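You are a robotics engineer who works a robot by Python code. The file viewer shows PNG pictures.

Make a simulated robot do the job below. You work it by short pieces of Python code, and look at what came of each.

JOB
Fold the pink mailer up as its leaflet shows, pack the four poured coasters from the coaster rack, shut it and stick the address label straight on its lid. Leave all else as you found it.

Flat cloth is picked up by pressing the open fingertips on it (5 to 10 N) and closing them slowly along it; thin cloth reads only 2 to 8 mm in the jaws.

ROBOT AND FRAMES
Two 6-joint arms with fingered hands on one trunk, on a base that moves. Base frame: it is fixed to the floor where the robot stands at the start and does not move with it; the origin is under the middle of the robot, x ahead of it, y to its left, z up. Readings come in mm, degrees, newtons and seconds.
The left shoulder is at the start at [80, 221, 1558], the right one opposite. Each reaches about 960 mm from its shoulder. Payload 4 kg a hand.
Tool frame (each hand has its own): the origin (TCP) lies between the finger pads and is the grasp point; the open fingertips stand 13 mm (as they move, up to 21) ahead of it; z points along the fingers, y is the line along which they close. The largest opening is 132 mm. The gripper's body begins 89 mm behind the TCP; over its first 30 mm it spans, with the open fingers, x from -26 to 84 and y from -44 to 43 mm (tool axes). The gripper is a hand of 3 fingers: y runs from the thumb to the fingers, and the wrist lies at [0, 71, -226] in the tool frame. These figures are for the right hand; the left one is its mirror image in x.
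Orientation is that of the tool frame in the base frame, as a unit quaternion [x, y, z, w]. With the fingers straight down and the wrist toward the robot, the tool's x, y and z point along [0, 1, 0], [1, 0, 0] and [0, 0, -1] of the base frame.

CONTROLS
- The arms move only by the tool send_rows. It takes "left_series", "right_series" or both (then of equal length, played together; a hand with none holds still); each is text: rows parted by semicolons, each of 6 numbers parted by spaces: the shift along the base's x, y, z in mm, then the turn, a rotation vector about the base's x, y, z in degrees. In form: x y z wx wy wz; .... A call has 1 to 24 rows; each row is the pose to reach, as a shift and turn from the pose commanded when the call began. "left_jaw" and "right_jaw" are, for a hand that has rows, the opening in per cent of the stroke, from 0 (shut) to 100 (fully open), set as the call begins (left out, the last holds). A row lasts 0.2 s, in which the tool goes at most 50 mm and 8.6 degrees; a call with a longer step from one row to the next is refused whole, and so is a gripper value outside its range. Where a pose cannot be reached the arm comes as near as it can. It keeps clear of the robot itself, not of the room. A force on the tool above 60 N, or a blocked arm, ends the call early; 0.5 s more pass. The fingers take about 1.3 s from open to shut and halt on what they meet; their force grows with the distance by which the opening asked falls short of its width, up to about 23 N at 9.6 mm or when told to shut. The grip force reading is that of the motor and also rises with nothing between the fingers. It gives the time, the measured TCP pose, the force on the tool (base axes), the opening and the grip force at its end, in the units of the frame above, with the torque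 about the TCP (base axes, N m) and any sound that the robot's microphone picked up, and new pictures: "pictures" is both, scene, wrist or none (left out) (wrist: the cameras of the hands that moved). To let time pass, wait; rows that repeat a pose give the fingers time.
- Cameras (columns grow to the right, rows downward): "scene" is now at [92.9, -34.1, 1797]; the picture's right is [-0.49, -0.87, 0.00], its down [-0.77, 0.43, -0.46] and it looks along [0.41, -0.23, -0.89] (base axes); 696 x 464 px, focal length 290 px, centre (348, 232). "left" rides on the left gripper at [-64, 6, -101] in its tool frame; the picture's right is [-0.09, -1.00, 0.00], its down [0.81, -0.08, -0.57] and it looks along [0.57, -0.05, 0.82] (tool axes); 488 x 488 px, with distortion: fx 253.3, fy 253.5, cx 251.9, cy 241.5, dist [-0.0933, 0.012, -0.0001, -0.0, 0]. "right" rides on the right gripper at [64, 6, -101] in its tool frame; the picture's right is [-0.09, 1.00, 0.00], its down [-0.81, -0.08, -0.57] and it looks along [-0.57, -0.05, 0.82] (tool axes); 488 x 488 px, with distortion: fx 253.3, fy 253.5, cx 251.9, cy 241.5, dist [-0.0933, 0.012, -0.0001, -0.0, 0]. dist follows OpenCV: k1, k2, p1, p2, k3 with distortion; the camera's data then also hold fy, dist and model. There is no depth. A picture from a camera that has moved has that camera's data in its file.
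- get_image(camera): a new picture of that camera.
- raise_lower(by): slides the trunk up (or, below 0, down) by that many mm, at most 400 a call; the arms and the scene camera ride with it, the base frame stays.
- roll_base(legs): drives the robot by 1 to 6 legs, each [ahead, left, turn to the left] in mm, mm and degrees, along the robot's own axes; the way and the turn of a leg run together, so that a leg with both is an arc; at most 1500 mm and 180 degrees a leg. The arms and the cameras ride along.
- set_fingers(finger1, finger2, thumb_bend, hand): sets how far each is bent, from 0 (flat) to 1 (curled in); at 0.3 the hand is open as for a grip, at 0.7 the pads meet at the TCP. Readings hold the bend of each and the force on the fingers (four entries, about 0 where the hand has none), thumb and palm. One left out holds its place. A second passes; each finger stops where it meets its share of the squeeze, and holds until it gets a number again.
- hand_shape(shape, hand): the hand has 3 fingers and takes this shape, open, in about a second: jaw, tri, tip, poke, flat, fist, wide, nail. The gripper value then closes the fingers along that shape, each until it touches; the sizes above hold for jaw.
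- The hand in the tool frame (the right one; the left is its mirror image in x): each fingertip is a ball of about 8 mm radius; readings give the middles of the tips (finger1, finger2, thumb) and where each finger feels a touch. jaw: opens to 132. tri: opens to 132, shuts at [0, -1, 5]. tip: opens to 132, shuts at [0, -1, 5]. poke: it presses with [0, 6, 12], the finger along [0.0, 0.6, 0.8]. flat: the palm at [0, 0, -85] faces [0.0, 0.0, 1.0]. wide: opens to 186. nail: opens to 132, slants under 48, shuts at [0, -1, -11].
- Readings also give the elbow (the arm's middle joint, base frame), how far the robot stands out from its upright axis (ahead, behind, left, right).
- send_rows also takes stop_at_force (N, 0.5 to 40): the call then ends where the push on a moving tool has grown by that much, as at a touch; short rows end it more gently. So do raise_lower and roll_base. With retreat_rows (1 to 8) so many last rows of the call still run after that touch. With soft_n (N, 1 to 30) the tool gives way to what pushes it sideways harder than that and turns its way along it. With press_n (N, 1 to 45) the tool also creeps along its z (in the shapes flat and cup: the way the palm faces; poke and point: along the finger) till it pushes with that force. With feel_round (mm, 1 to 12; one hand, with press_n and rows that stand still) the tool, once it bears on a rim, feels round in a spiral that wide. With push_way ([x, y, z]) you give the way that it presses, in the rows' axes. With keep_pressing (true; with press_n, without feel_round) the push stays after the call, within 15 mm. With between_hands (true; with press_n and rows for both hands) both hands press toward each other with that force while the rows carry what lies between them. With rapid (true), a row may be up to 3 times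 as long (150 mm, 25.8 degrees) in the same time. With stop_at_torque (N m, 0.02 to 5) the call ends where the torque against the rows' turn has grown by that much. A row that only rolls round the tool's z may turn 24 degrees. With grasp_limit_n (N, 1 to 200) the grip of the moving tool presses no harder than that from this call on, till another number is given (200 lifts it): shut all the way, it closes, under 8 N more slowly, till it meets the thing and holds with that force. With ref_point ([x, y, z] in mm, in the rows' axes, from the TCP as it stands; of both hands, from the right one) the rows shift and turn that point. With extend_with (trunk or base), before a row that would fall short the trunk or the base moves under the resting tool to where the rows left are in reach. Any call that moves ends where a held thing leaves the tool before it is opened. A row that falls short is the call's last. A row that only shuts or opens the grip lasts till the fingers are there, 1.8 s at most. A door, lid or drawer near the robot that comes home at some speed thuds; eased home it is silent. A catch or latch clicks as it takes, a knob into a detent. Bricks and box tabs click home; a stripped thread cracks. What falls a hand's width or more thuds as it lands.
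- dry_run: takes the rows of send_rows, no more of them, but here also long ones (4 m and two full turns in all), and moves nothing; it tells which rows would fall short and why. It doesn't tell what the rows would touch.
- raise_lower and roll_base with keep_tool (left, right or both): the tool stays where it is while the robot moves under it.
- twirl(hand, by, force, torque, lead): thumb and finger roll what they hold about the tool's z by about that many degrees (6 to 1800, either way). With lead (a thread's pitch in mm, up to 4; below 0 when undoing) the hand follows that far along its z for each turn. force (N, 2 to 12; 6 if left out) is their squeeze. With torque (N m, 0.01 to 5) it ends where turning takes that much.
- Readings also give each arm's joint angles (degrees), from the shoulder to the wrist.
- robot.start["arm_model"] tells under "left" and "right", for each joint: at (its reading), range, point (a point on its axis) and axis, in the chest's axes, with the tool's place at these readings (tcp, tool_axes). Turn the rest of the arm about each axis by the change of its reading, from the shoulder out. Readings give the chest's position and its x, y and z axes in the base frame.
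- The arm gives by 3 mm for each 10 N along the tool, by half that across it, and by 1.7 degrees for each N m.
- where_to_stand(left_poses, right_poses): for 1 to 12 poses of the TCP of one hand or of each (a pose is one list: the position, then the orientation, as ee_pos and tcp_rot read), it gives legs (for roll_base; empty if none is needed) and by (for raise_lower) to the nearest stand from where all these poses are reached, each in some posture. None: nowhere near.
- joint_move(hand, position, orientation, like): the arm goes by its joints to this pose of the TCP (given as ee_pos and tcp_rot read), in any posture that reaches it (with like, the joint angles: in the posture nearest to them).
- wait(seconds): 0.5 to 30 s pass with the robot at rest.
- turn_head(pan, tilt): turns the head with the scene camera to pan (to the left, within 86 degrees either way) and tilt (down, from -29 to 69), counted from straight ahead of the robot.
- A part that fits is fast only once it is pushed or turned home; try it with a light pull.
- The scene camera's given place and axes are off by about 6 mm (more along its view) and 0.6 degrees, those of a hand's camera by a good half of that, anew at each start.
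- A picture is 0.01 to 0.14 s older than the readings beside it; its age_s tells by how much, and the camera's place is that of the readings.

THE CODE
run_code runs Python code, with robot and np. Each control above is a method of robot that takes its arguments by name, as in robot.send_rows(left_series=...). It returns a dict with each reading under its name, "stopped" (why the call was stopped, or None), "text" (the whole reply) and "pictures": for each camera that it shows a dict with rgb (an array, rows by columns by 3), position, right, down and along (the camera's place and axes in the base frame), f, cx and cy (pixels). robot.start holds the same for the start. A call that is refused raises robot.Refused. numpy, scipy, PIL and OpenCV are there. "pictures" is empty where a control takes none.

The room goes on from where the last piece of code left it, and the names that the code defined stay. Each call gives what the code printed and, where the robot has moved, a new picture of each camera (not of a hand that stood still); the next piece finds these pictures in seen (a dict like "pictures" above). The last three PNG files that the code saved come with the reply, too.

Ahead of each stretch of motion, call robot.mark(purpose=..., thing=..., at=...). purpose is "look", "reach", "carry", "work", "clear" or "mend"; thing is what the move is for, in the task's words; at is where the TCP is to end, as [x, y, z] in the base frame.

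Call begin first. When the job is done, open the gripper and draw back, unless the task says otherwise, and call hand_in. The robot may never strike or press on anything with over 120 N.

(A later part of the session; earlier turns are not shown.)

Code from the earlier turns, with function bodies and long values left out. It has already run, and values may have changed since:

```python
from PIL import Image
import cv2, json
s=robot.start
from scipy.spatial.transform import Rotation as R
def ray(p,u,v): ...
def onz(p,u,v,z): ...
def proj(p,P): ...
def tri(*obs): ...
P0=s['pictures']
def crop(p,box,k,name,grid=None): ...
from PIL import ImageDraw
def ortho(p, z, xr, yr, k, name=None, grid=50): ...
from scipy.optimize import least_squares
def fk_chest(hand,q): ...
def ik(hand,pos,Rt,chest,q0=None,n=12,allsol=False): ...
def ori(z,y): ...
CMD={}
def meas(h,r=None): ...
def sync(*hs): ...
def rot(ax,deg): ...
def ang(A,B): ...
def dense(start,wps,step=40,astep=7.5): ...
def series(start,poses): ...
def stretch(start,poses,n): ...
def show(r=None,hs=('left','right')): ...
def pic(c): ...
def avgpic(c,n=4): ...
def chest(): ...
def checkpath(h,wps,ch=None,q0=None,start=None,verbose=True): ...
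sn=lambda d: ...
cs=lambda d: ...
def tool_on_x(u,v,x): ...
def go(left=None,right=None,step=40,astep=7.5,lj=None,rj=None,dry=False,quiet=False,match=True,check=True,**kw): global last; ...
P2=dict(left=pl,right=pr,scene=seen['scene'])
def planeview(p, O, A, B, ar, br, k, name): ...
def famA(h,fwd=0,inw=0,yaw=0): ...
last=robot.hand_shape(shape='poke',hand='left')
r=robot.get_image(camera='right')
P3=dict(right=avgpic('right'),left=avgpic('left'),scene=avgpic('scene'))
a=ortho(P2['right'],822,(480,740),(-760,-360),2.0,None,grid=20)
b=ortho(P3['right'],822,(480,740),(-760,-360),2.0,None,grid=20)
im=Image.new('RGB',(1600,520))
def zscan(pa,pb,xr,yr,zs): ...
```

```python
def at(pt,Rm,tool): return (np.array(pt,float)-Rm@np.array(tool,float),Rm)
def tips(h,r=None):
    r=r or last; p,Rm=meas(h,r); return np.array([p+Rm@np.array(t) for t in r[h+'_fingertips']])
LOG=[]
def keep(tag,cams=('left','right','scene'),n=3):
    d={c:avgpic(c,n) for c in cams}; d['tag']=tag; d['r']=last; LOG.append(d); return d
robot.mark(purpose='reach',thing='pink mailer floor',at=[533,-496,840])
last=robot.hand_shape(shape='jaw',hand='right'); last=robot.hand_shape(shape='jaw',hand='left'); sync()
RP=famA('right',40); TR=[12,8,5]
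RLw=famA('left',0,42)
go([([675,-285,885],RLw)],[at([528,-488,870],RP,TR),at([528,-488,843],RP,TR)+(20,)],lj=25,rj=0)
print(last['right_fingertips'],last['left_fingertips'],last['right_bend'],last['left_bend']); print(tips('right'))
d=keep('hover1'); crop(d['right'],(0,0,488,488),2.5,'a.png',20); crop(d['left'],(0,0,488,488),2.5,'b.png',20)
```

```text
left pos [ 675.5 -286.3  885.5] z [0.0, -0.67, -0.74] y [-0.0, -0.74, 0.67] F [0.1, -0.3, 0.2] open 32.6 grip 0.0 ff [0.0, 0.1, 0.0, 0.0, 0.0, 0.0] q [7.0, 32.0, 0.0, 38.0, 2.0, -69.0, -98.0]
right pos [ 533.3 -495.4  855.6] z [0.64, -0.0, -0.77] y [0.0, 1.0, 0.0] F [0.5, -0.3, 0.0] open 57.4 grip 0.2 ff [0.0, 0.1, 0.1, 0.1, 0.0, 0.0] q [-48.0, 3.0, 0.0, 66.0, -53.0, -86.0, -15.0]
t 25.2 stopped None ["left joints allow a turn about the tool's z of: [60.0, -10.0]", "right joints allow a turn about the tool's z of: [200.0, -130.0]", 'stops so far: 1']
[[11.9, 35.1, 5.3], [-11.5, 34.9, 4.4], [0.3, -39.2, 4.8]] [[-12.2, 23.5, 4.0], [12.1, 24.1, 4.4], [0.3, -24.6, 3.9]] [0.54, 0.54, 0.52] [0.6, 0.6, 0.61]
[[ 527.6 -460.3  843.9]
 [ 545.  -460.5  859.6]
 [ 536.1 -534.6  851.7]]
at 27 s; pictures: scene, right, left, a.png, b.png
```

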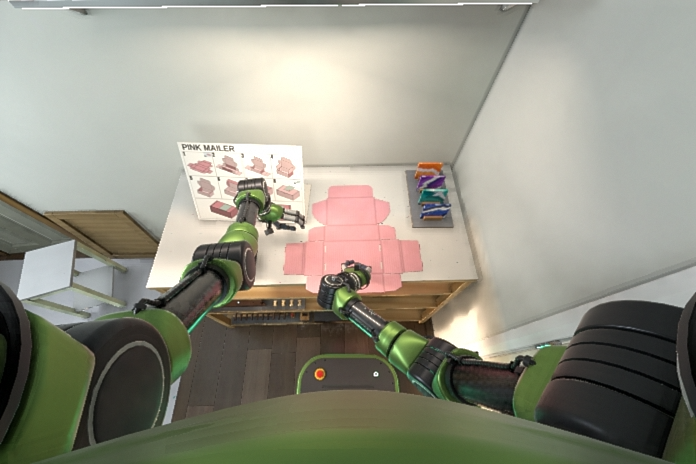

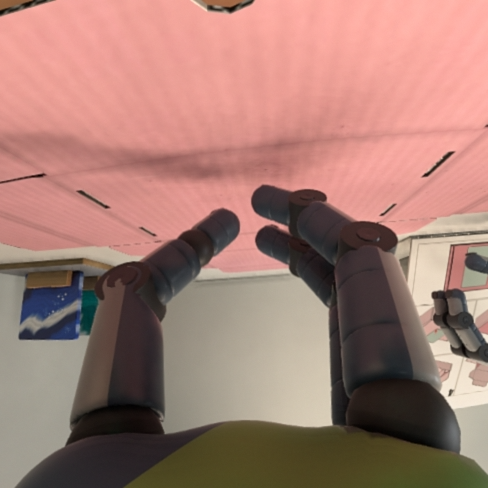

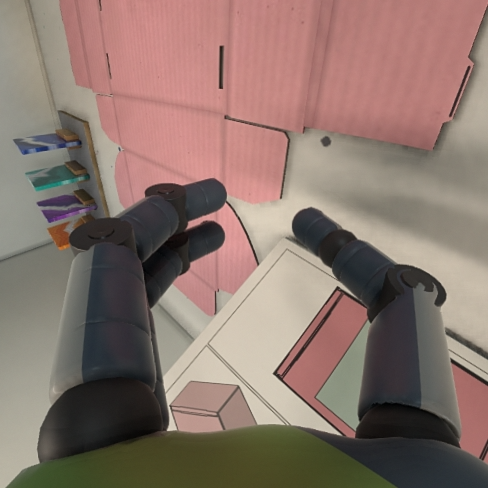

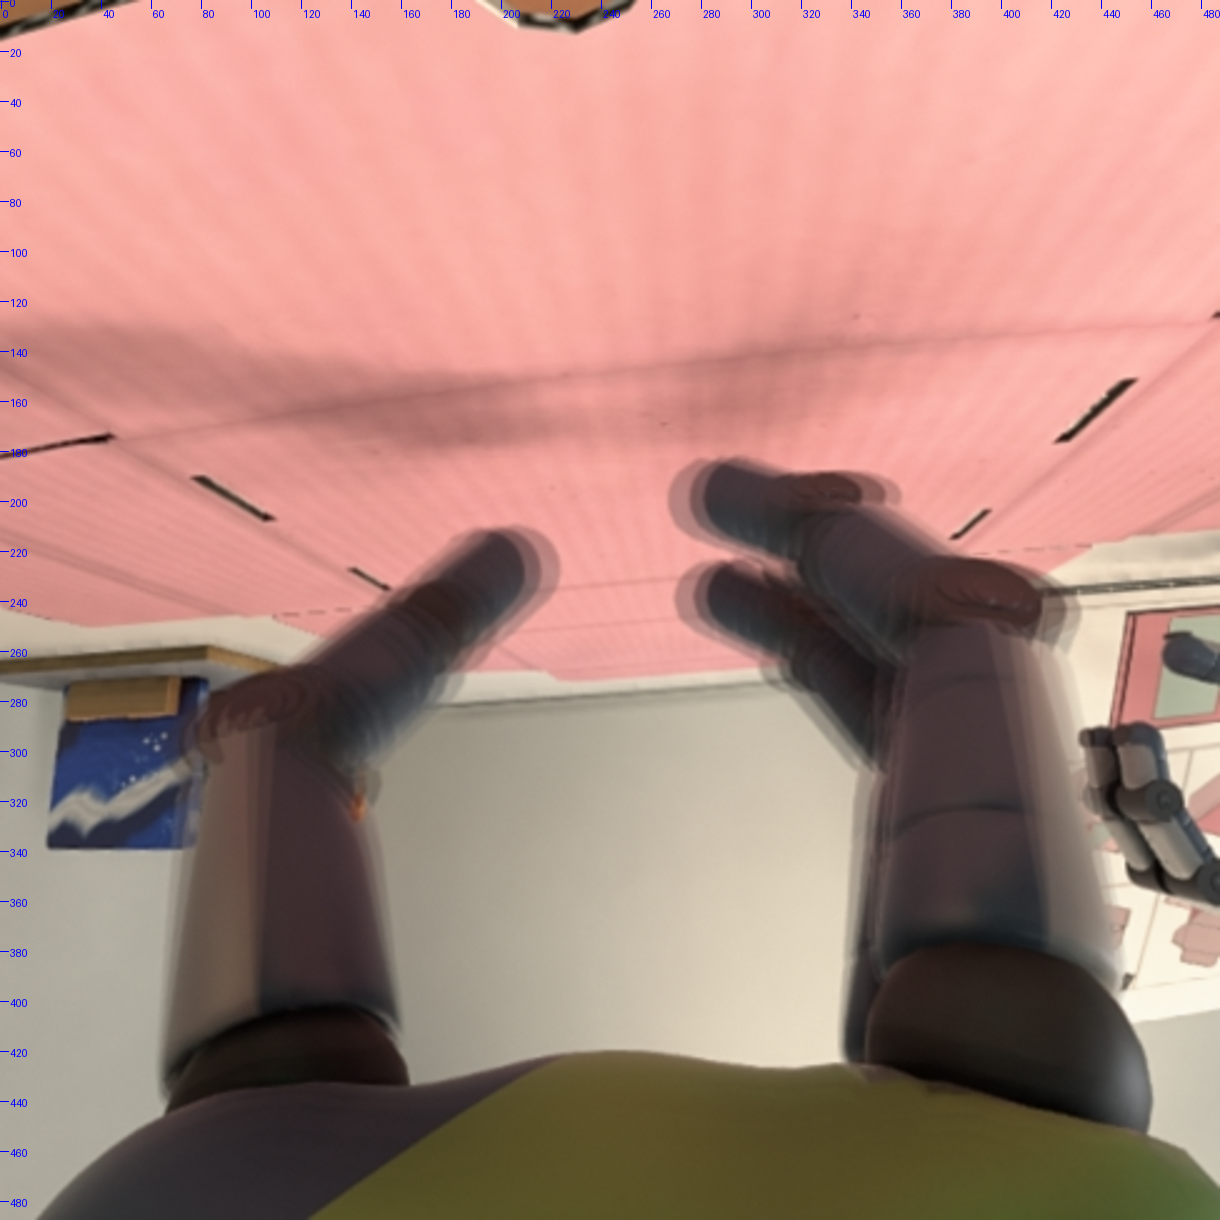

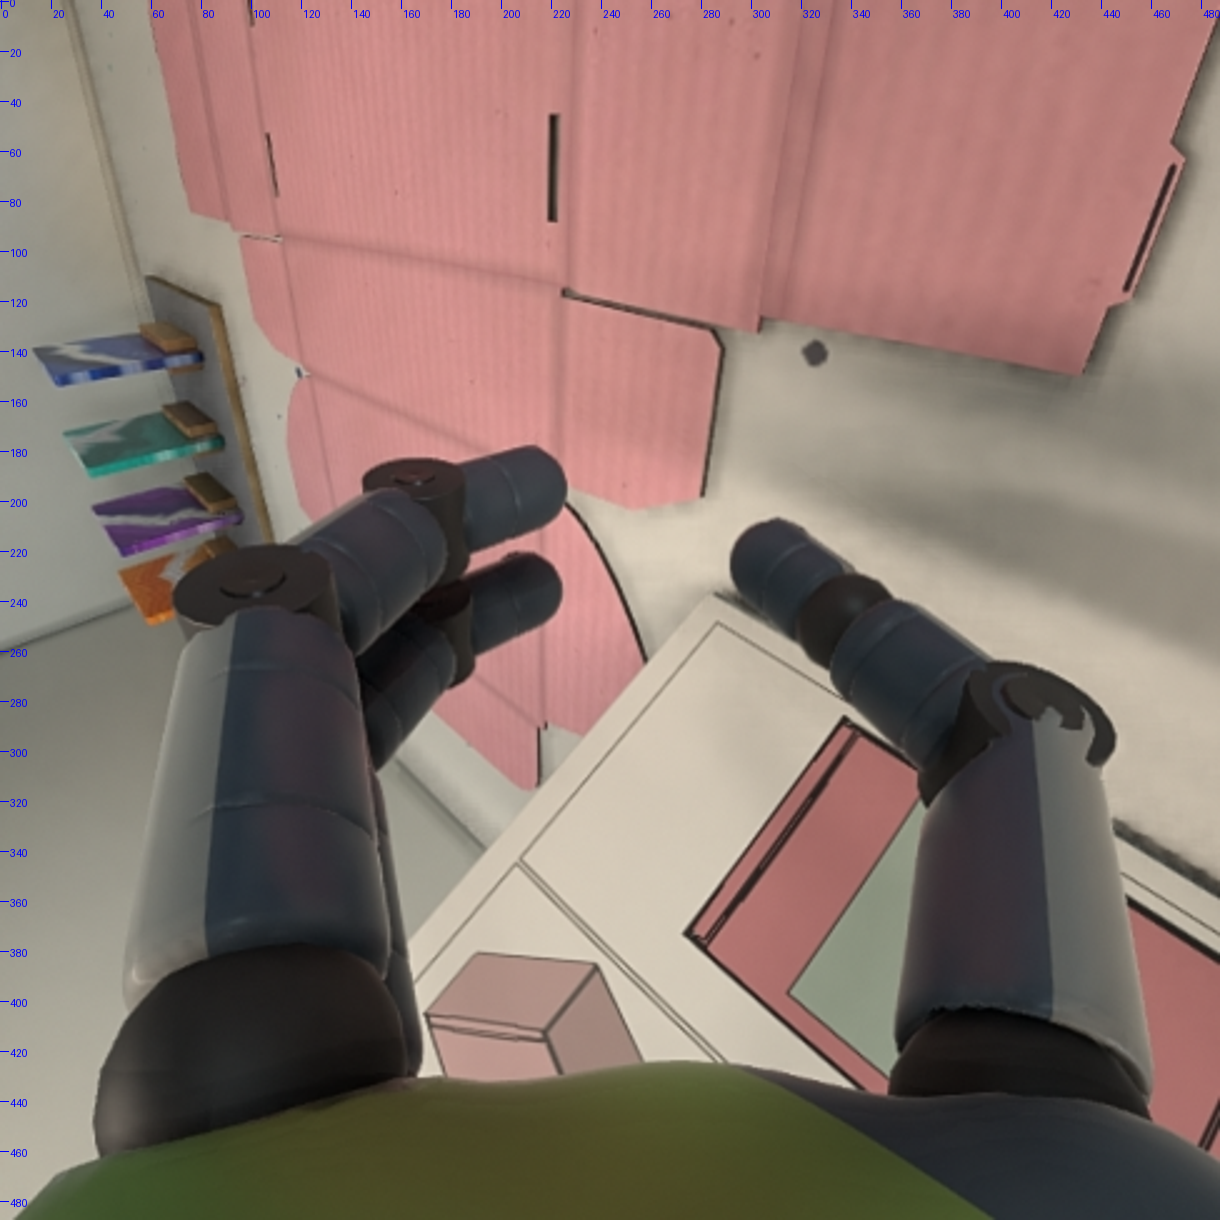

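```python
d=keep('hover1b')
ortho(d['right'],821,(430,660),(-640,-340),3,'a.png',grid=20)
ortho(d['left'],821,(560,780),(-620,-220),3,'b.png',grid=20)
robot.mark(purpose='work',thing='pink mailer floor (press)',at=[533,-496,840])
go(None,[at([528,-488,822],RP,TR)],step=4,stop_at_force=4)
print(last['right_fingertips'],tips('right'))
```

```text
right pos [ 534.4 -494.8  842.4] z [0.64, -0.0, -0.77] y [0.0, 1.0, 0.0] F [-0.3, -0.4, 1.1] open 0.1 grip 22.6 ff [0.0, 0.0, 0.0, 0.1, 0.1, 0.0] q [-48.0, 4.0, 0.0, 62.0, -53.0, -84.0, -13.0]
t 28.5 stopped stopped in row 6 (right hand): the force on the tool changed by as much as was asked; the commanded pose now lies on the row's line, as far along as the tool got ["right joints allow a turn about the tool's z of: [200.0, -140.0]", 'stops so far: 1', "stopped in row 6 (right hand): the force on the tool changed by as much as was asked; the commanded pose now lies on the row's line, as far along as the tool got"]
[[11.7, 0.4, 3.9], [-12.1, 1.7, 4.0], [-0.9, -2.1, 2.7]] [[ 527.9 -494.4  831.9]
 [ 546.2 -493.1  847.1]
 [ 536.8 -496.9  840.9]]
at 29 s; pictures: scene, right, a.png, b.png
```

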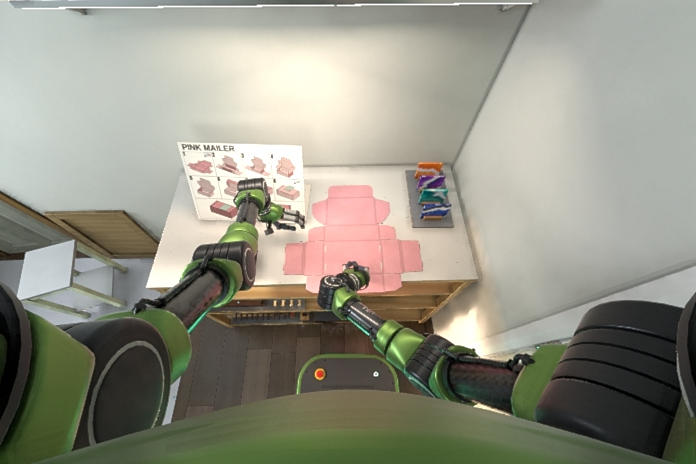

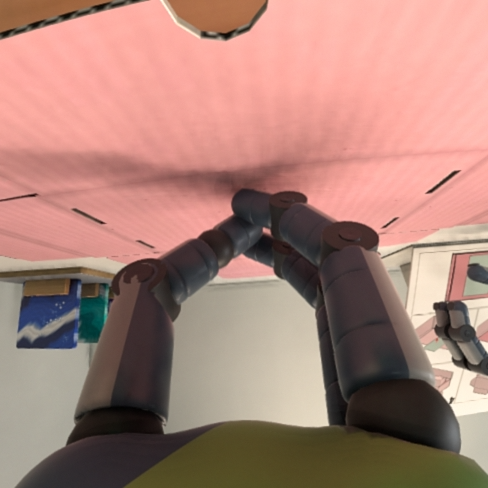

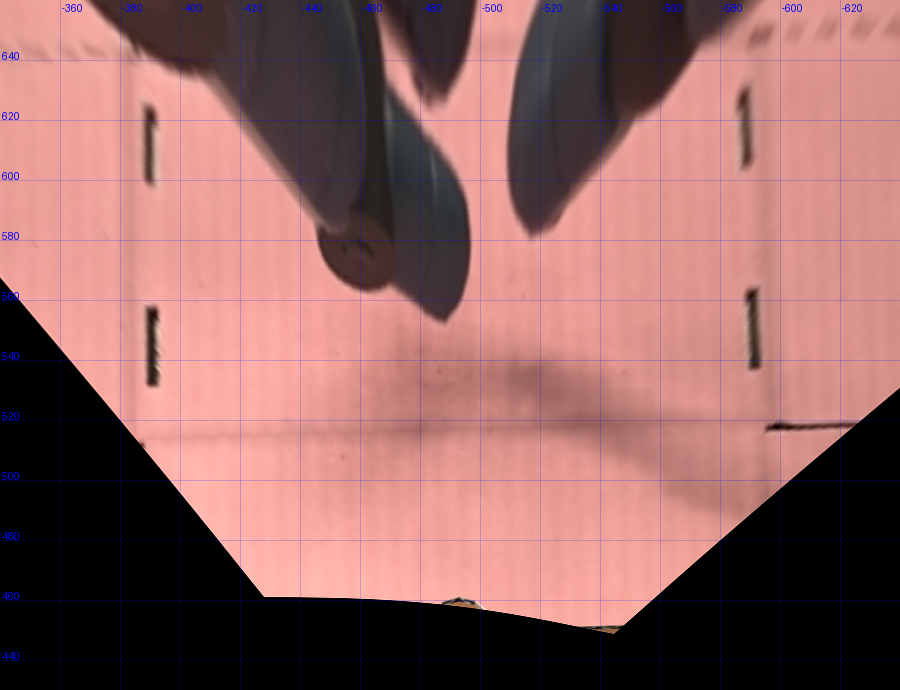

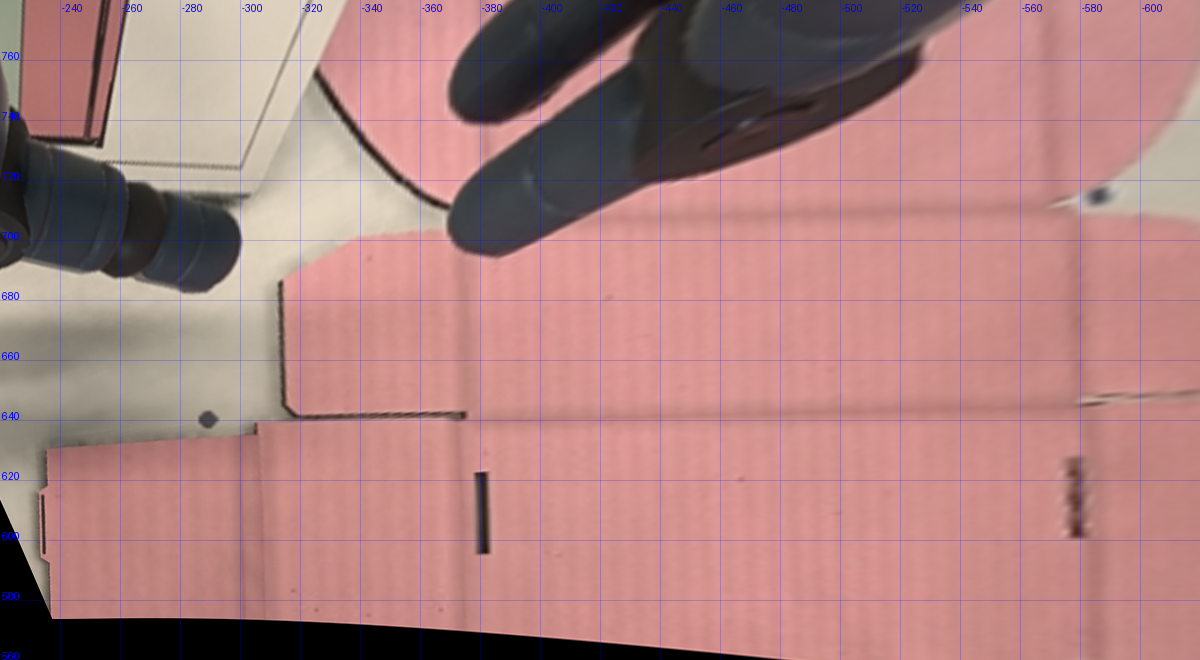

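```python
print(last['text'])
d=keep('touch1')
def drawtips(p,r,box,k,name,hs=('left','right')):
    im=Image.fromarray(p['rgb']).crop(box).resize((int((box[2]-box[0])*k),int((box[3]-box[1])*k)),Image.BICUBIC);dr=ImageDraw.Draw(im)
    for h in hs:
        for t in tips(h,r):
            v=t-p['position'];D=np.linalg.norm(v)
            if v@p['along']<10: continue
            a=np.cross(v,[.3,.2,1]);a/=np.linalg.norm(a);b=np.cross(v/D,a)
            uv=proj(p,[t+8*(a*np.cos(x)+b*np.sin(x)) for x in np.linspace(0,6.283,40)])
            dr.line([tuple((q-box[:2]+.5)*k) for q in uv],fill=(0,255,0))
    im.save(name)
drawtips(d['right'],last,(180,150,488,380),5,'a.png')
drawtips(d['left'],last,(120,130,400,320),5,'b.png')
drawtips(P0['right'],s,(60,150,488,320),3.5,'c.png')
```

```text
clock: 28.5
left_ee_pos: [675.9, -286.2, 885.2]
left_tcp_rot: [0.933, 0.0, 0.0, 0.359]
left_force: [-0.6, -0.5, 0.0]
left_moment: [-0.02, -0.01, 0.0]
left_opening: 32.6
left_grip_force: 0.0
left_shape: jaw
left_bend: [0.6, 0.6, 0.61]
left_finger forces: [0.1, 0.1, 0.0, 0.0, 0.0, 0.1]
left_fingertips: [[-12.2, 23.5, 4.0], [12.1, 24.1, 4.4], [0.3, -24.6, 3.9]]
left_joint angles: [6.9, 31.6, 0.0, 37.6, 2.2, -69.3, -97.6]
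left_elbow: [368.2, -222.3, 1260.0]
right_ee_pos: [534.4, -494.8, 842.4]
right_tcp_rot: [0.001, 0.94, 0.0, 0.342]
right_force: [-0.3, -0.4, 1.1]
right_moment: [0.03, -0.03, 0.04]
right_opening: 0.1
right_grip_force: 22.6
right_shape: jaw
right_bend: [0.73, 0.73, 0.73]
right_finger forces: [0.0, 0.0, 0.0, 0.1, 0.1, 0.0]
right_fingertips: [[11.7, 0.4, 3.9], [-12.1, 1.7, 4.0], [-0.9, -2.1, 2.7]]
right_joint angles: [-47.5, 4.2, 0.0, 62.5, -53.3, -84.1, -12.8]
right_elbow: [184.9, -644.4, 1188.3]
right joints allow a turn about the tool's z of: [200.0, -140.0]
trunk travel left (down, up): [-811.0, 29.0]
robot x, y, heading: [62.7, -472.0, 0.0]
stands out: [658.0, 290.0, 331.0, 321.0]
chest position: [64.3, -471.2, 1558.1]
chest axes: [[1.0, -0.0022, -0.0026], [0.0022, 1.0, -0.0006], [0.0026, 0.0006, 1.0]]
head pan, tilt: [-0.1, 61.9]
stops so far: 1
stopped in row 6 (right hand): the force on the tool changed by as much as was asked; the commanded pose now lies on the row's line, as far along as the tool got
at 32 s; pictures: a.png, b.png, c.png
```

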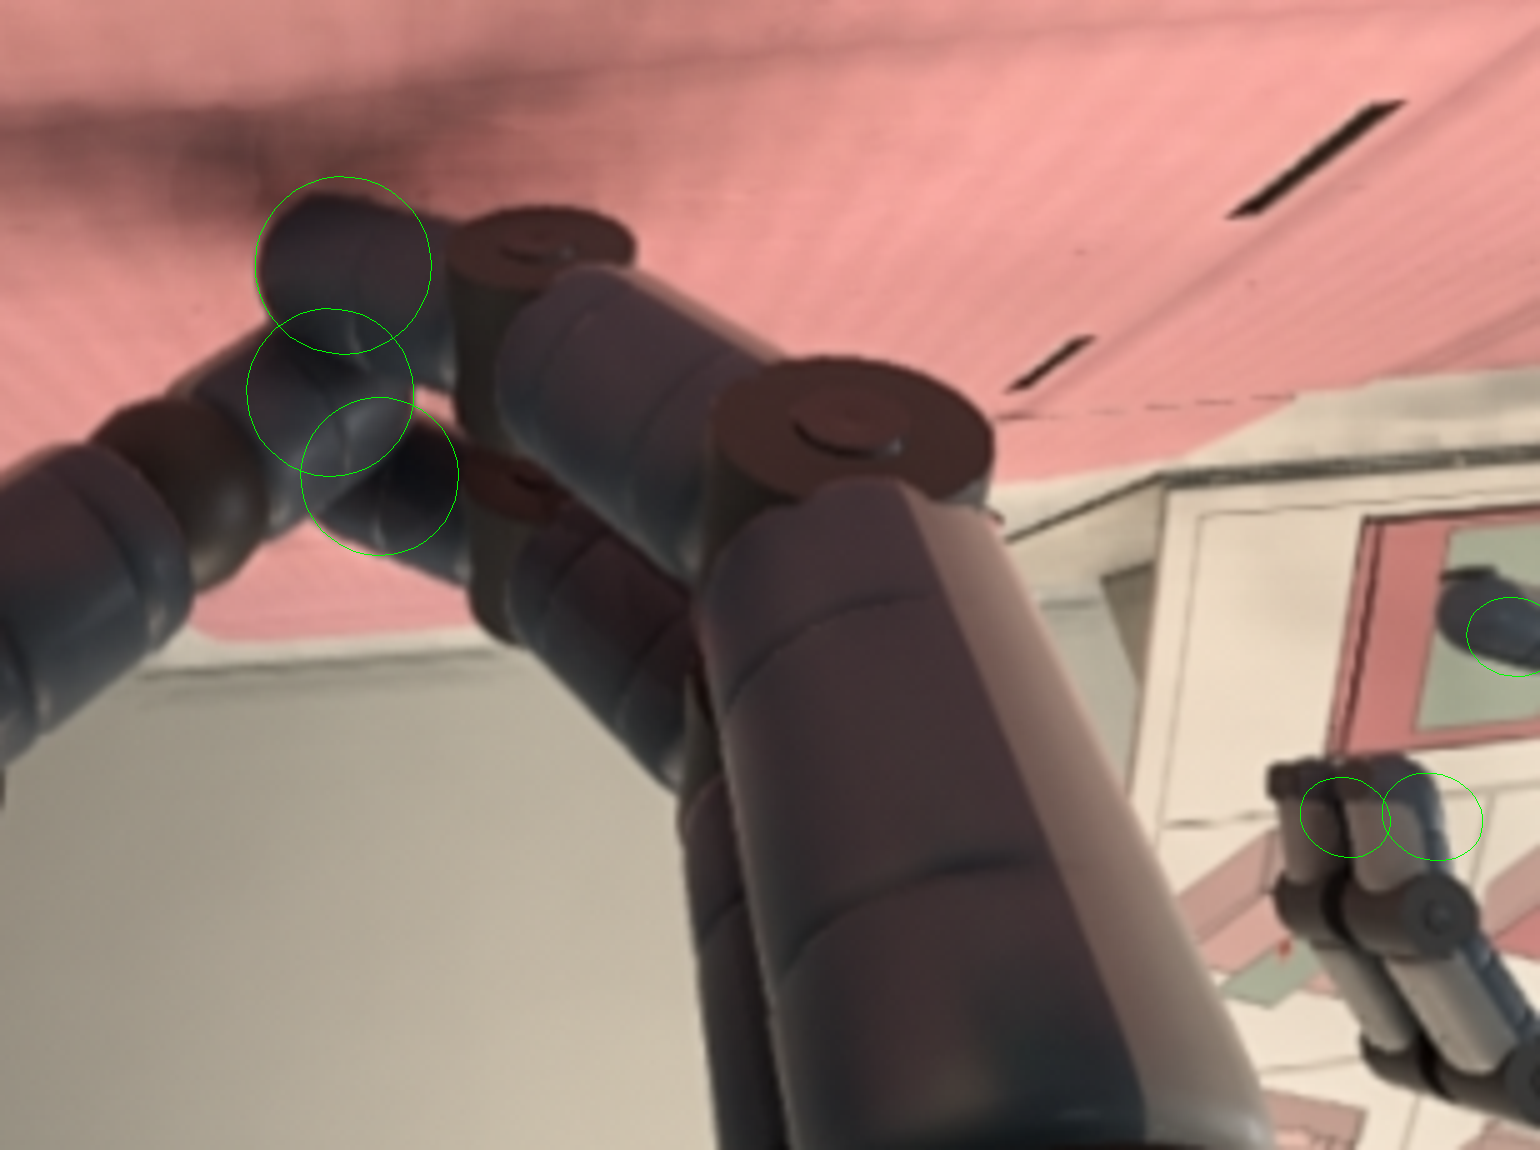

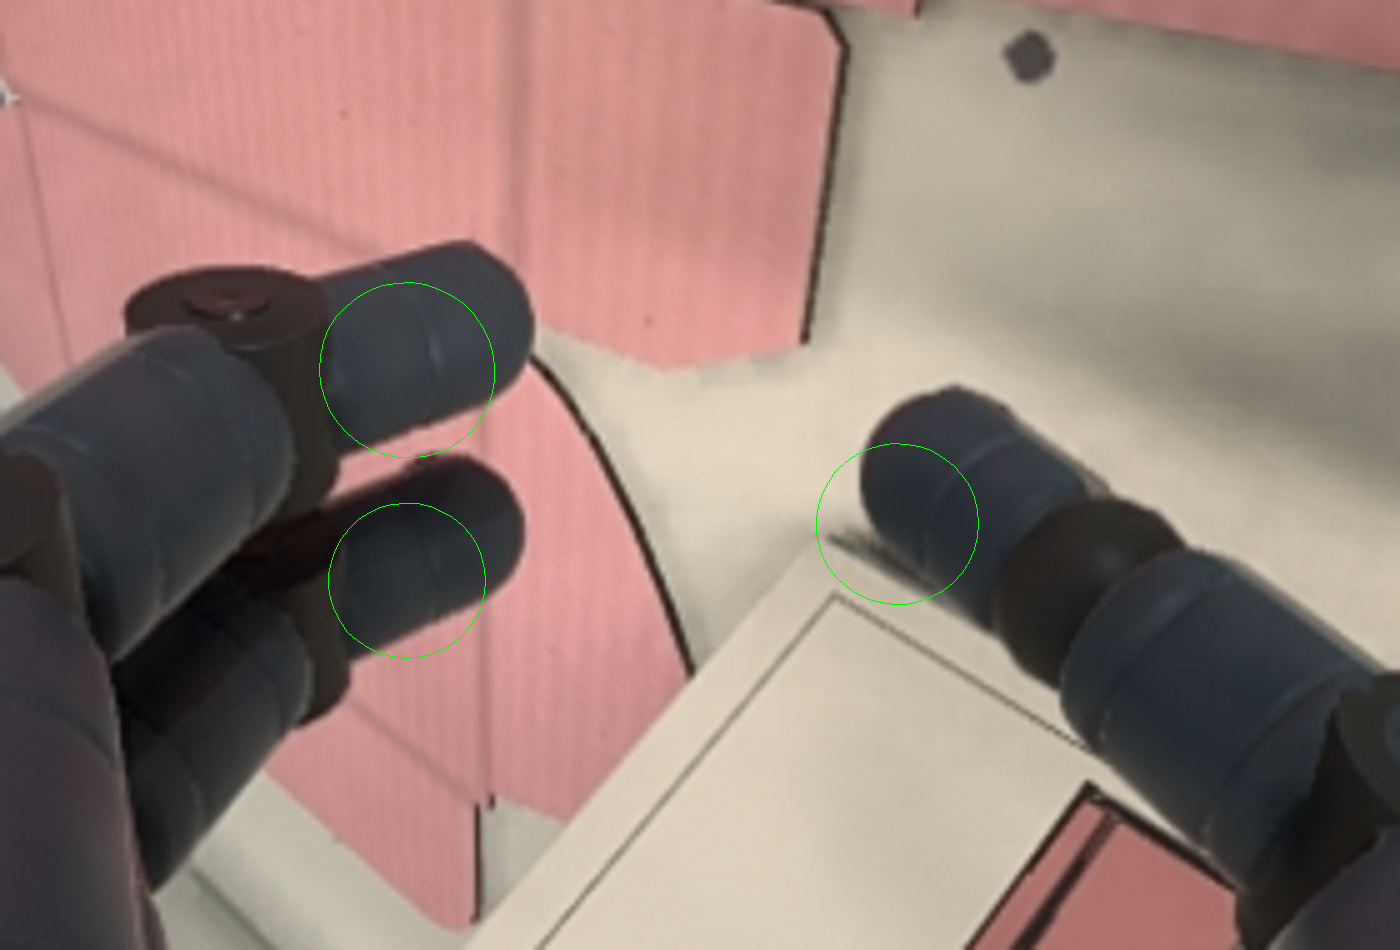

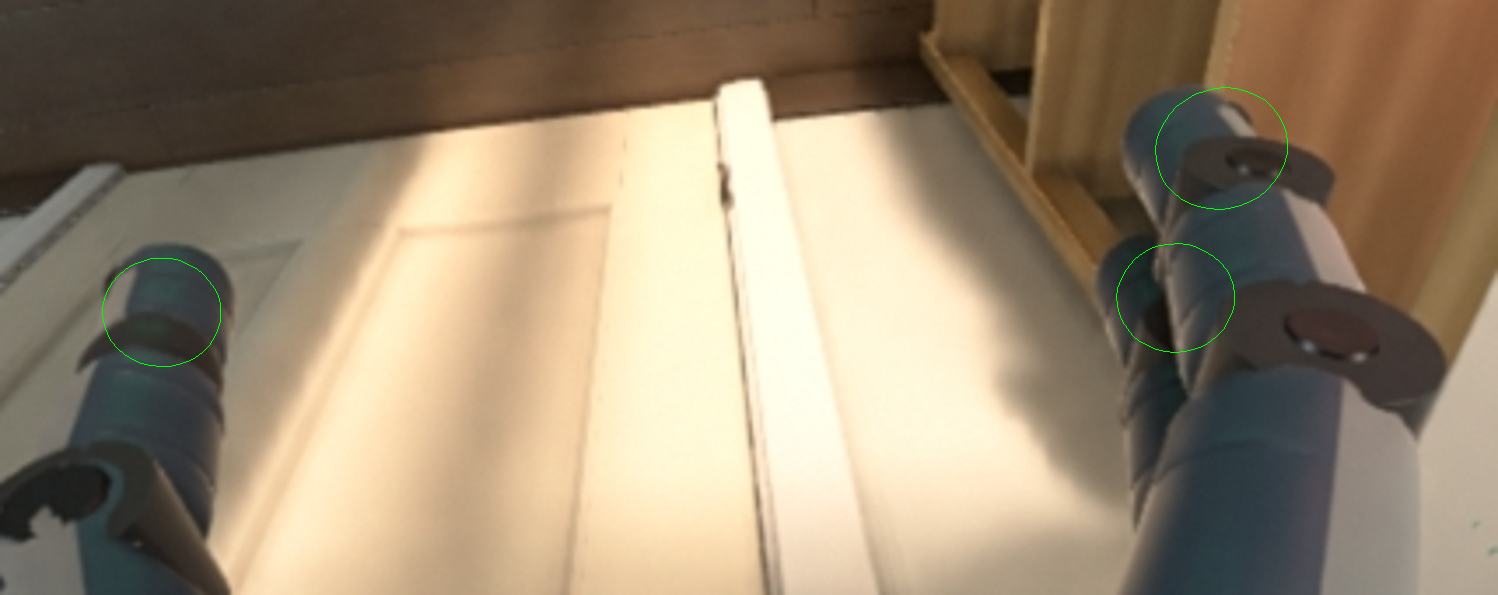

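```python
def blob(p,x,y,z=821,kind='slot',win=(22,13)):
    k=4;xr=(x-win[0],x+win[0]);yr=(y-win[1],y+win[1])
    uv=proj(p,[[x,y,z]])[0]
    if not(5<uv[0]<p['rgb'].shape[1]-5 and 5<uv[1]<p['rgb'].shape[0]-5): return None
    a=np.array(ortho(p,z,xr,yr,k,None,0)).astype(float)
    f=(a[...,0]-a[...,1]) if kind=='slot' else a[...,0]
    bg=np.median(f); w=np.clip(bg-f,0,None); m=(w>.45*w.max()).astype(np.uint8)
    n,lab,st,ce=cv2.connectedComponentsWithStats(m); i=1+np.argmax(st[1:,4])
    X=xr[1]-(ce[i][1]+.5)/k;Y=yr[1]-(ce[i][0]+.5)/k
    return np.array([X,Y]),proj(p,[[X,Y,z]])[0],st[i,2:4]/k
F0=dict(sLF=(544,-388),sLB=(612,-386),sRF=(550,-588),sRB=(617,-585),dk=(642,-295),bl=(718,-600))
H1=[l for l in LOG if l['tag']=='hover1b'][0];T1=[l for l in LOG if l['tag']=='touch1'][0]
views=[('right',P2['right'],'sLF sLB sRF sRB dk bl'),('right',P3['right'],'sRF sRB bl'),('right',H1['right'],'sLF sLB sRF sRB'),('right',T1['right'],'sLF sLB sRF sRB'),('left',P3['left'],'dk'),('left',H1['left'],'sLB sRB dk')]
OBS=[]
for c,p,fs in views:
    for f in fs.split():
        x,y=F0[f]
        if c=='left': y+=5;x-=3
        else: y-=3
        b=blob(p,x,y,kind='slot' if f[0]=='s' else 'speck',win=(22,10) if f[0]=='s' else (7,7))
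        print(c,f,b[0],b[1],b[2]); OBS.append((c,p,f,b[1]))
```

```text
right sLF [ 545.5 -390.9] [386.9  52.3] [ 4.8 27.2]
right sLB [ 614.4 -389.5] [367.6 119.6] [ 5.2 27. ]
right sRF [ 551.1 -593. ] [163.6  79.1] [ 5.5 27.5]
right sRB [ 620.2 -591.1] [186.9 139.7] [ 5.8 27.5]
right dk [ 643.8 -301.3] [431.3 137.6] [5.8 5.2]
right bl [ 721.9 -602.3] [199.9 197.7] [11.5  7. ]
right sRF [ 550.  -594.1] [314.5  73.9] [ 5.5 28. ]
right sRB [ 619.3 -592.5] [309.2 135.3] [ 6.  27.2]
right bl [ 721.6 -604.1] [294.3 194.2] [14.   7.8]
right sLF [ 544.4 -390.9] [436.6 164.8] [ 4.8 26.5]
right sLB [ 611.3 -390.1] [387.2 209.6] [ 5.5 26.2]
right sRF [ 549.9 -591.2] [ 93.5 199.4] [ 5.5 27. ]
right sRB [ 617.3 -588.6] [147.8 231.4] [ 5.8 27.2]
right sLF [ 544.6 -391.1] [441.3 182.3] [ 4.2 25.2]
right sLB [ 610.7 -390.5] [389.5 222.4] [ 5.  24.5]
right sRF [ 550.1 -591.2] [ 88.2 216.2] [ 5.5 26.8]
right sRB [ 617.9 -588.6] [145.4 244.1] [ 6.5 27.5]
left dk [ 642.2 -290.1] [213.5  11.5] [5.2 4.8]
left sLB [ 608.9 -380.7] [220.9  67.3] [ 5.2 27.2]
left sRB [ 614.7 -579.5] [108.3  66.4] [ 9.  26.8]
left dk [ 640.1 -289.3] [325.6 141. ] [6.5 5.8]
at 32 s; pictures: none, as the robot has not moved
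```

```python
CAMT={'right':dict(t=np.array([64,6,-101.]),right=[-0.09,1,0],down=[-.81,-.08,-.57],along=[-.57,-.05,.82]),'left':dict(t=np.array([-64,6,-101.]),right=[-0.09,-1,0],down=[.81,-.08,-.57],along=[.57,-.05,.82])}
CORR={'left':np.zeros(6),'right':np.zeros(6),'scene':np.zeros(6)}
def fix(p,c,cor=None):
    cor=CORR[c] if cor is None else cor
    M=np.stack([p['right'],p['down'],p['along']],1); q=dict(p)
    q['position']=np.array(p['position'])+M@cor[:3]
    M2=M@R.from_rotvec(np.radians(cor[3:])).as_matrix()
    q['right'],q['down'],q['along']=M2.T; return q
tr1=tips('right',T1['r']);tl1=tips('left',T1['r']);tr0=tips('right',s)
TIPOBS=[('right',P0['right'],tr0[2],np.array([60+168/3.5-.5,150+306/3.5-.5])),('right',P0['right'],tr0[0],np.array([60+1189/3.5-.5,150+147/3.5-.5])),('right',P0['right'],tr0[1],np.array([60+1156/3.5-.5,150+290/3.5-.5])),
('right',T1['right'],tl1[2],np.array([180+1485/5-.5,150+620/5-.5])),('right',T1['right'],tl1[0],np.array([180+1398/5-.5,150+797/5-.5])),
('left',T1['left'],tl1[0],np.array([120+448/5-.5,130+326/5-.5])),('left',T1['left'],tl1[1],np.array([120+446/5-.5,130+533/5-.5])),('left',T1['left'],tl1[2],np.array([120+942/5-.5,130+468/5-.5]))]
names=['sLF','sLB','sRF','sRB','dk']
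def res(x):
    cor={'left':x[:6],'right':x[6:12]};z=x[12];Pn={n:np.r_[x[13+2*i:15+2*i],z-(1.7 if n=='dk' else 0)] for i,n in enumerate(names)}
    r=[]
    for c,p,f,uv in OBS:
        if f in Pn: r+=list((proj(fix(p,c,cor[c]),Pn[f])[0]-uv)/.8)
    for c,p,t,uv in TIPOBS: r+=list((proj(fix(p,c,cor[c]),t)[0]-uv)/2.5)
    r+=list(x[:3]/3)+list(x[3:6]/.4)+list(x[6:9]/3)+list(x[9:12]/.4)+[(z-823)/1.5]
    return np.array(r)
x0=np.r_[np.zeros(12),822,np.array([F0[n] for n in names]).ravel()]
sol=least_squares(res,x0);x=sol.x
print(np.round(x[:6],2).tolist(),np.round(x[6:12],2).tolist(),x[12],x[13:].reshape(-1,2));print(sol.fun)
CORR['left']=x[:6].copy();CORR['right']=x[6:12].copy()
ortho(fix(P2['right'],'right'),x[12],(470,930),(-760,-220),2.8,'b.png',grid=20)
```

```text
[-3.86, 4.62, 1.17, 0.04, -0.16, 0.24] [0.91, 0.9, -3.9, -0.05, 0.25, 0.23] 821.6785160928292 [[ 544.3 -386.5]
 [ 613.5 -385.2]
 [ 549.  -591. ]
 [ 618.8 -588.8]
 [ 646.1 -293.3]]
[ 0.4  0.3  0.2 -0.4 -0.3 -0.7  0.1 -0.5  0.2  0.6 -0.2  0.3  0.3 -0.1
 -0.6  0.1 -0.2  0.1  0.2  0.4  0.   0.7  0.3 -0.7 -0.  -0.1  0.2 -0.1
 -0.3  0.1  0.7 -0.7  0.   0.2 -0.2  0.4 -0.6  0.2 -0.1  0.2  0.3 -0.2
 -0.7  0.   0.1  0.3  0.6  0.3  0.2 -0.5  0.   0.4 -0.1  0.7 -1.3  1.5
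  0.4  0.1 -0.4  0.6  0.3  0.3 -1.3 -0.1  0.6  0.6 -0.9]
at 32 s; pictures: b.png
```

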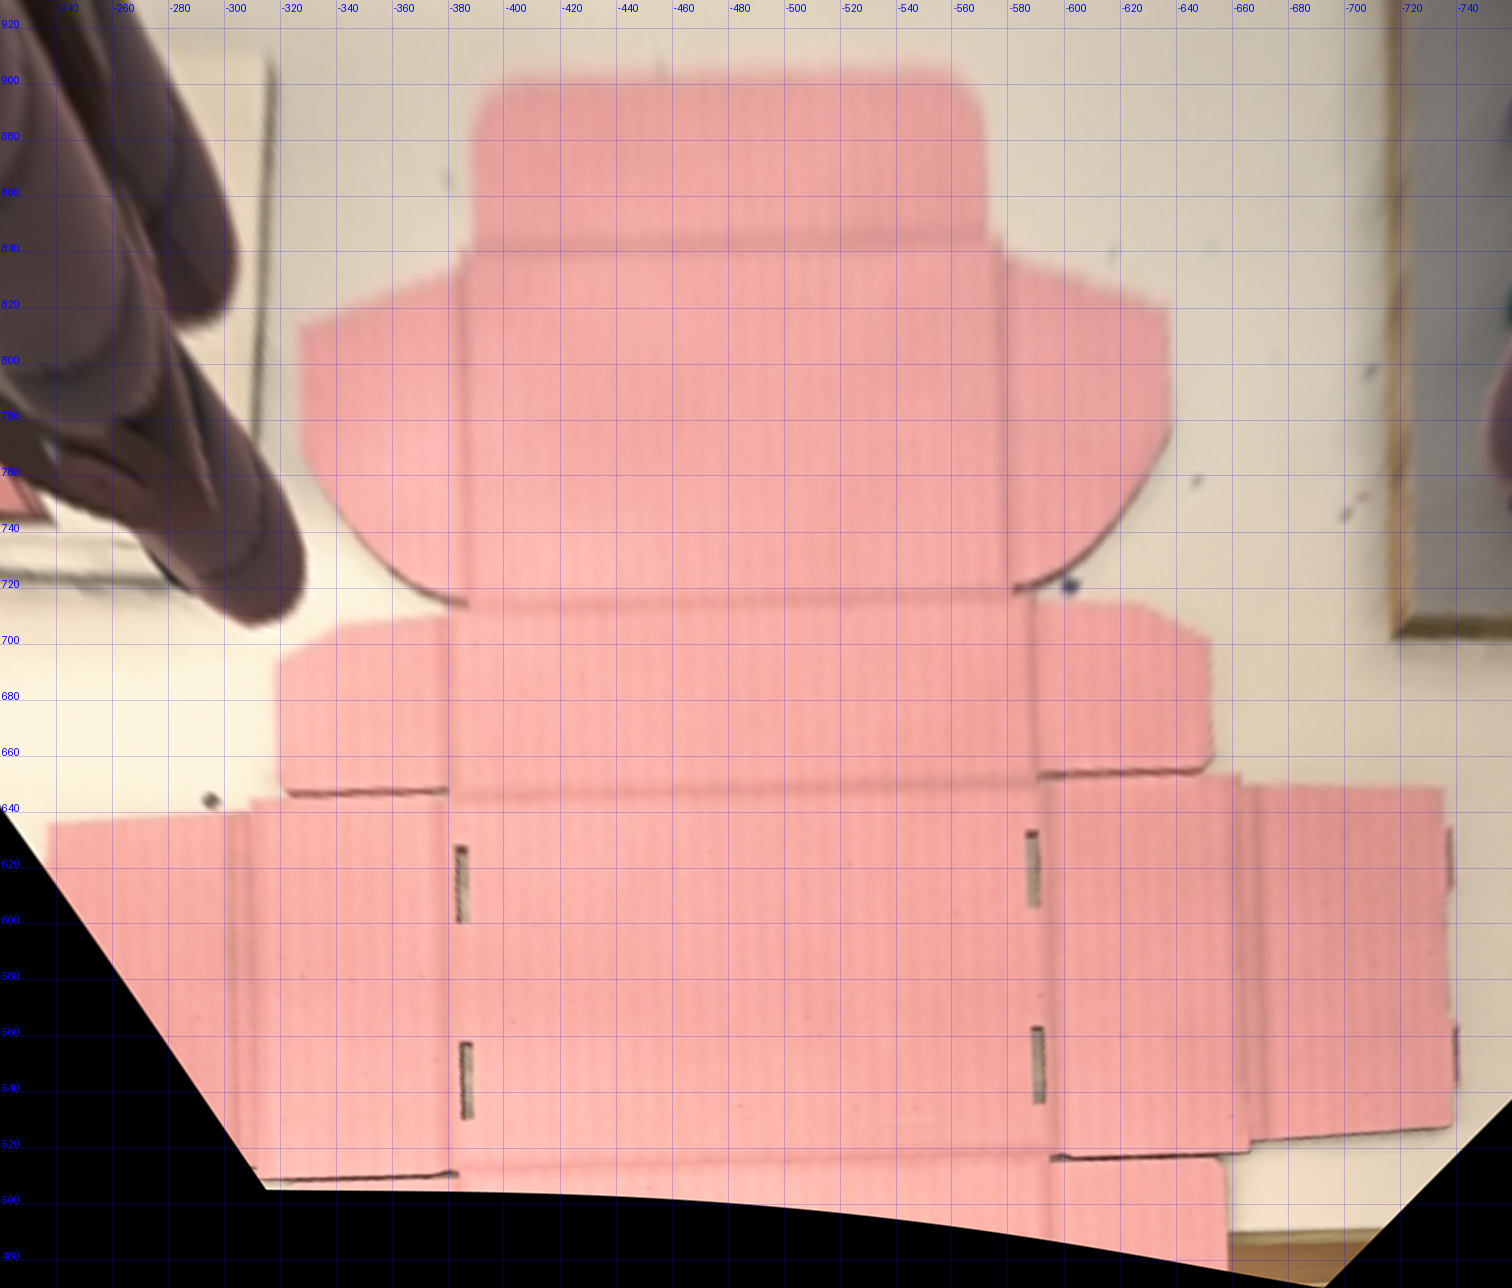

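```python
def pic(c):
    return fix(robot.get_image(camera=c)['pictures'][c],c)
TR=[11.7,0.4,3.9]
go(None,[at([528,-494,828.5],RP,TR)],step=2)
print(tips('right')[0]); print([l for l in last['text'].split('\n') if 'touch' in l])
```

```text
right pos [ 534.6 -493.7  843.3] z [0.65, 0.0, -0.76] y [-0.01, 1.0, -0.0] F [2.2, -0.7, 7.1] open 0.1 grip 23.3 ff [0.0, 0.0, 0.0, 0.0, 0.0, 0.0] q [-48.0, 4.0, 0.0, 62.0, -54.0, -84.0, -12.0]
t 35.4 stopped None ["right joints allow a turn about the tool's z of: [200.0, -140.0]", 'stops so far: 1']
[ 527.7 -493.5  833.2]
[]
at 36 s; pictures: scene
```

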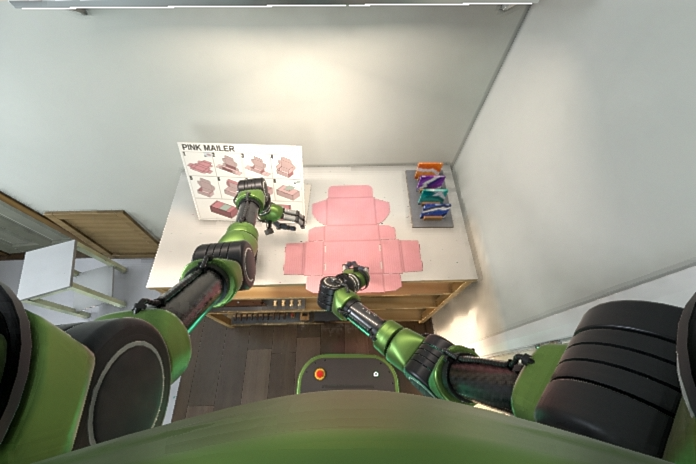

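```python
print(last['right_force'],last['right_moment'],last['right_fingertips'],CMD['right'][0])
d=keep('press1',cams=('right',))
drawtips(d['right'],last,(150,130,420,330),5,'a.png',hs=('right',))
```

```text
[2.2, -0.7, 7.1] [-0.02, 0.01, -0.02] [[11.8, 0.3, 3.3], [-12.1, 1.7, 4.0], [-0.9, -2.1, 2.7]] [ 534.5 -494.4  839. ]
at 38 s; pictures: a.png
```

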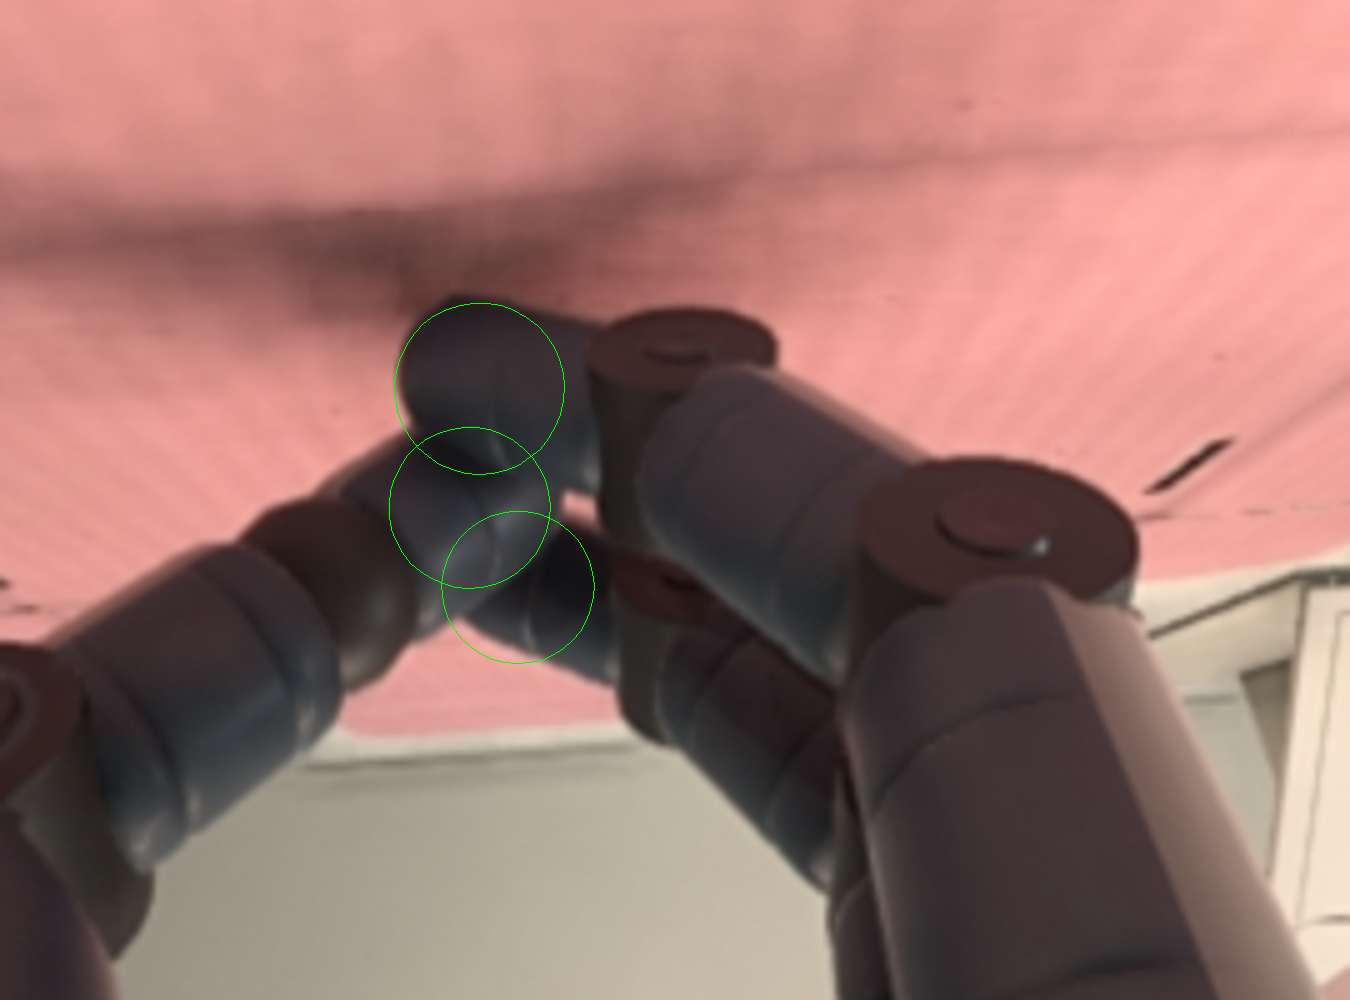

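```python
robot.mark(purpose='work',thing='pink mailer (draw it over the bench edge)',at=[472,-494,840])
go(None,[at([508,-494.5,829],RP,TR)],step=7)
p=pic('right'); ortho(p,821.7,(430,660),(-640,-340),3,'a.png',grid=20)
```

```text
right pos [ 516.  -493.9  842.1] z [0.65, 0.0, -0.76] y [-0.0, 1.0, -0.0] F [2.5, -0.1, 5.1] open 0.1 grip 23.0 ff [0.0, 0.0, 0.0, 0.1, 0.0, 0.0] q [-50.0, 2.0, 0.0, 64.0, -53.0, -86.0, -11.0]
t 39.3 stopped None ["right joints allow a turn about the tool's z of: [190.0, -140.0]", 'stops so far: 1']
at 40 s; pictures: scene, right, a.png
```

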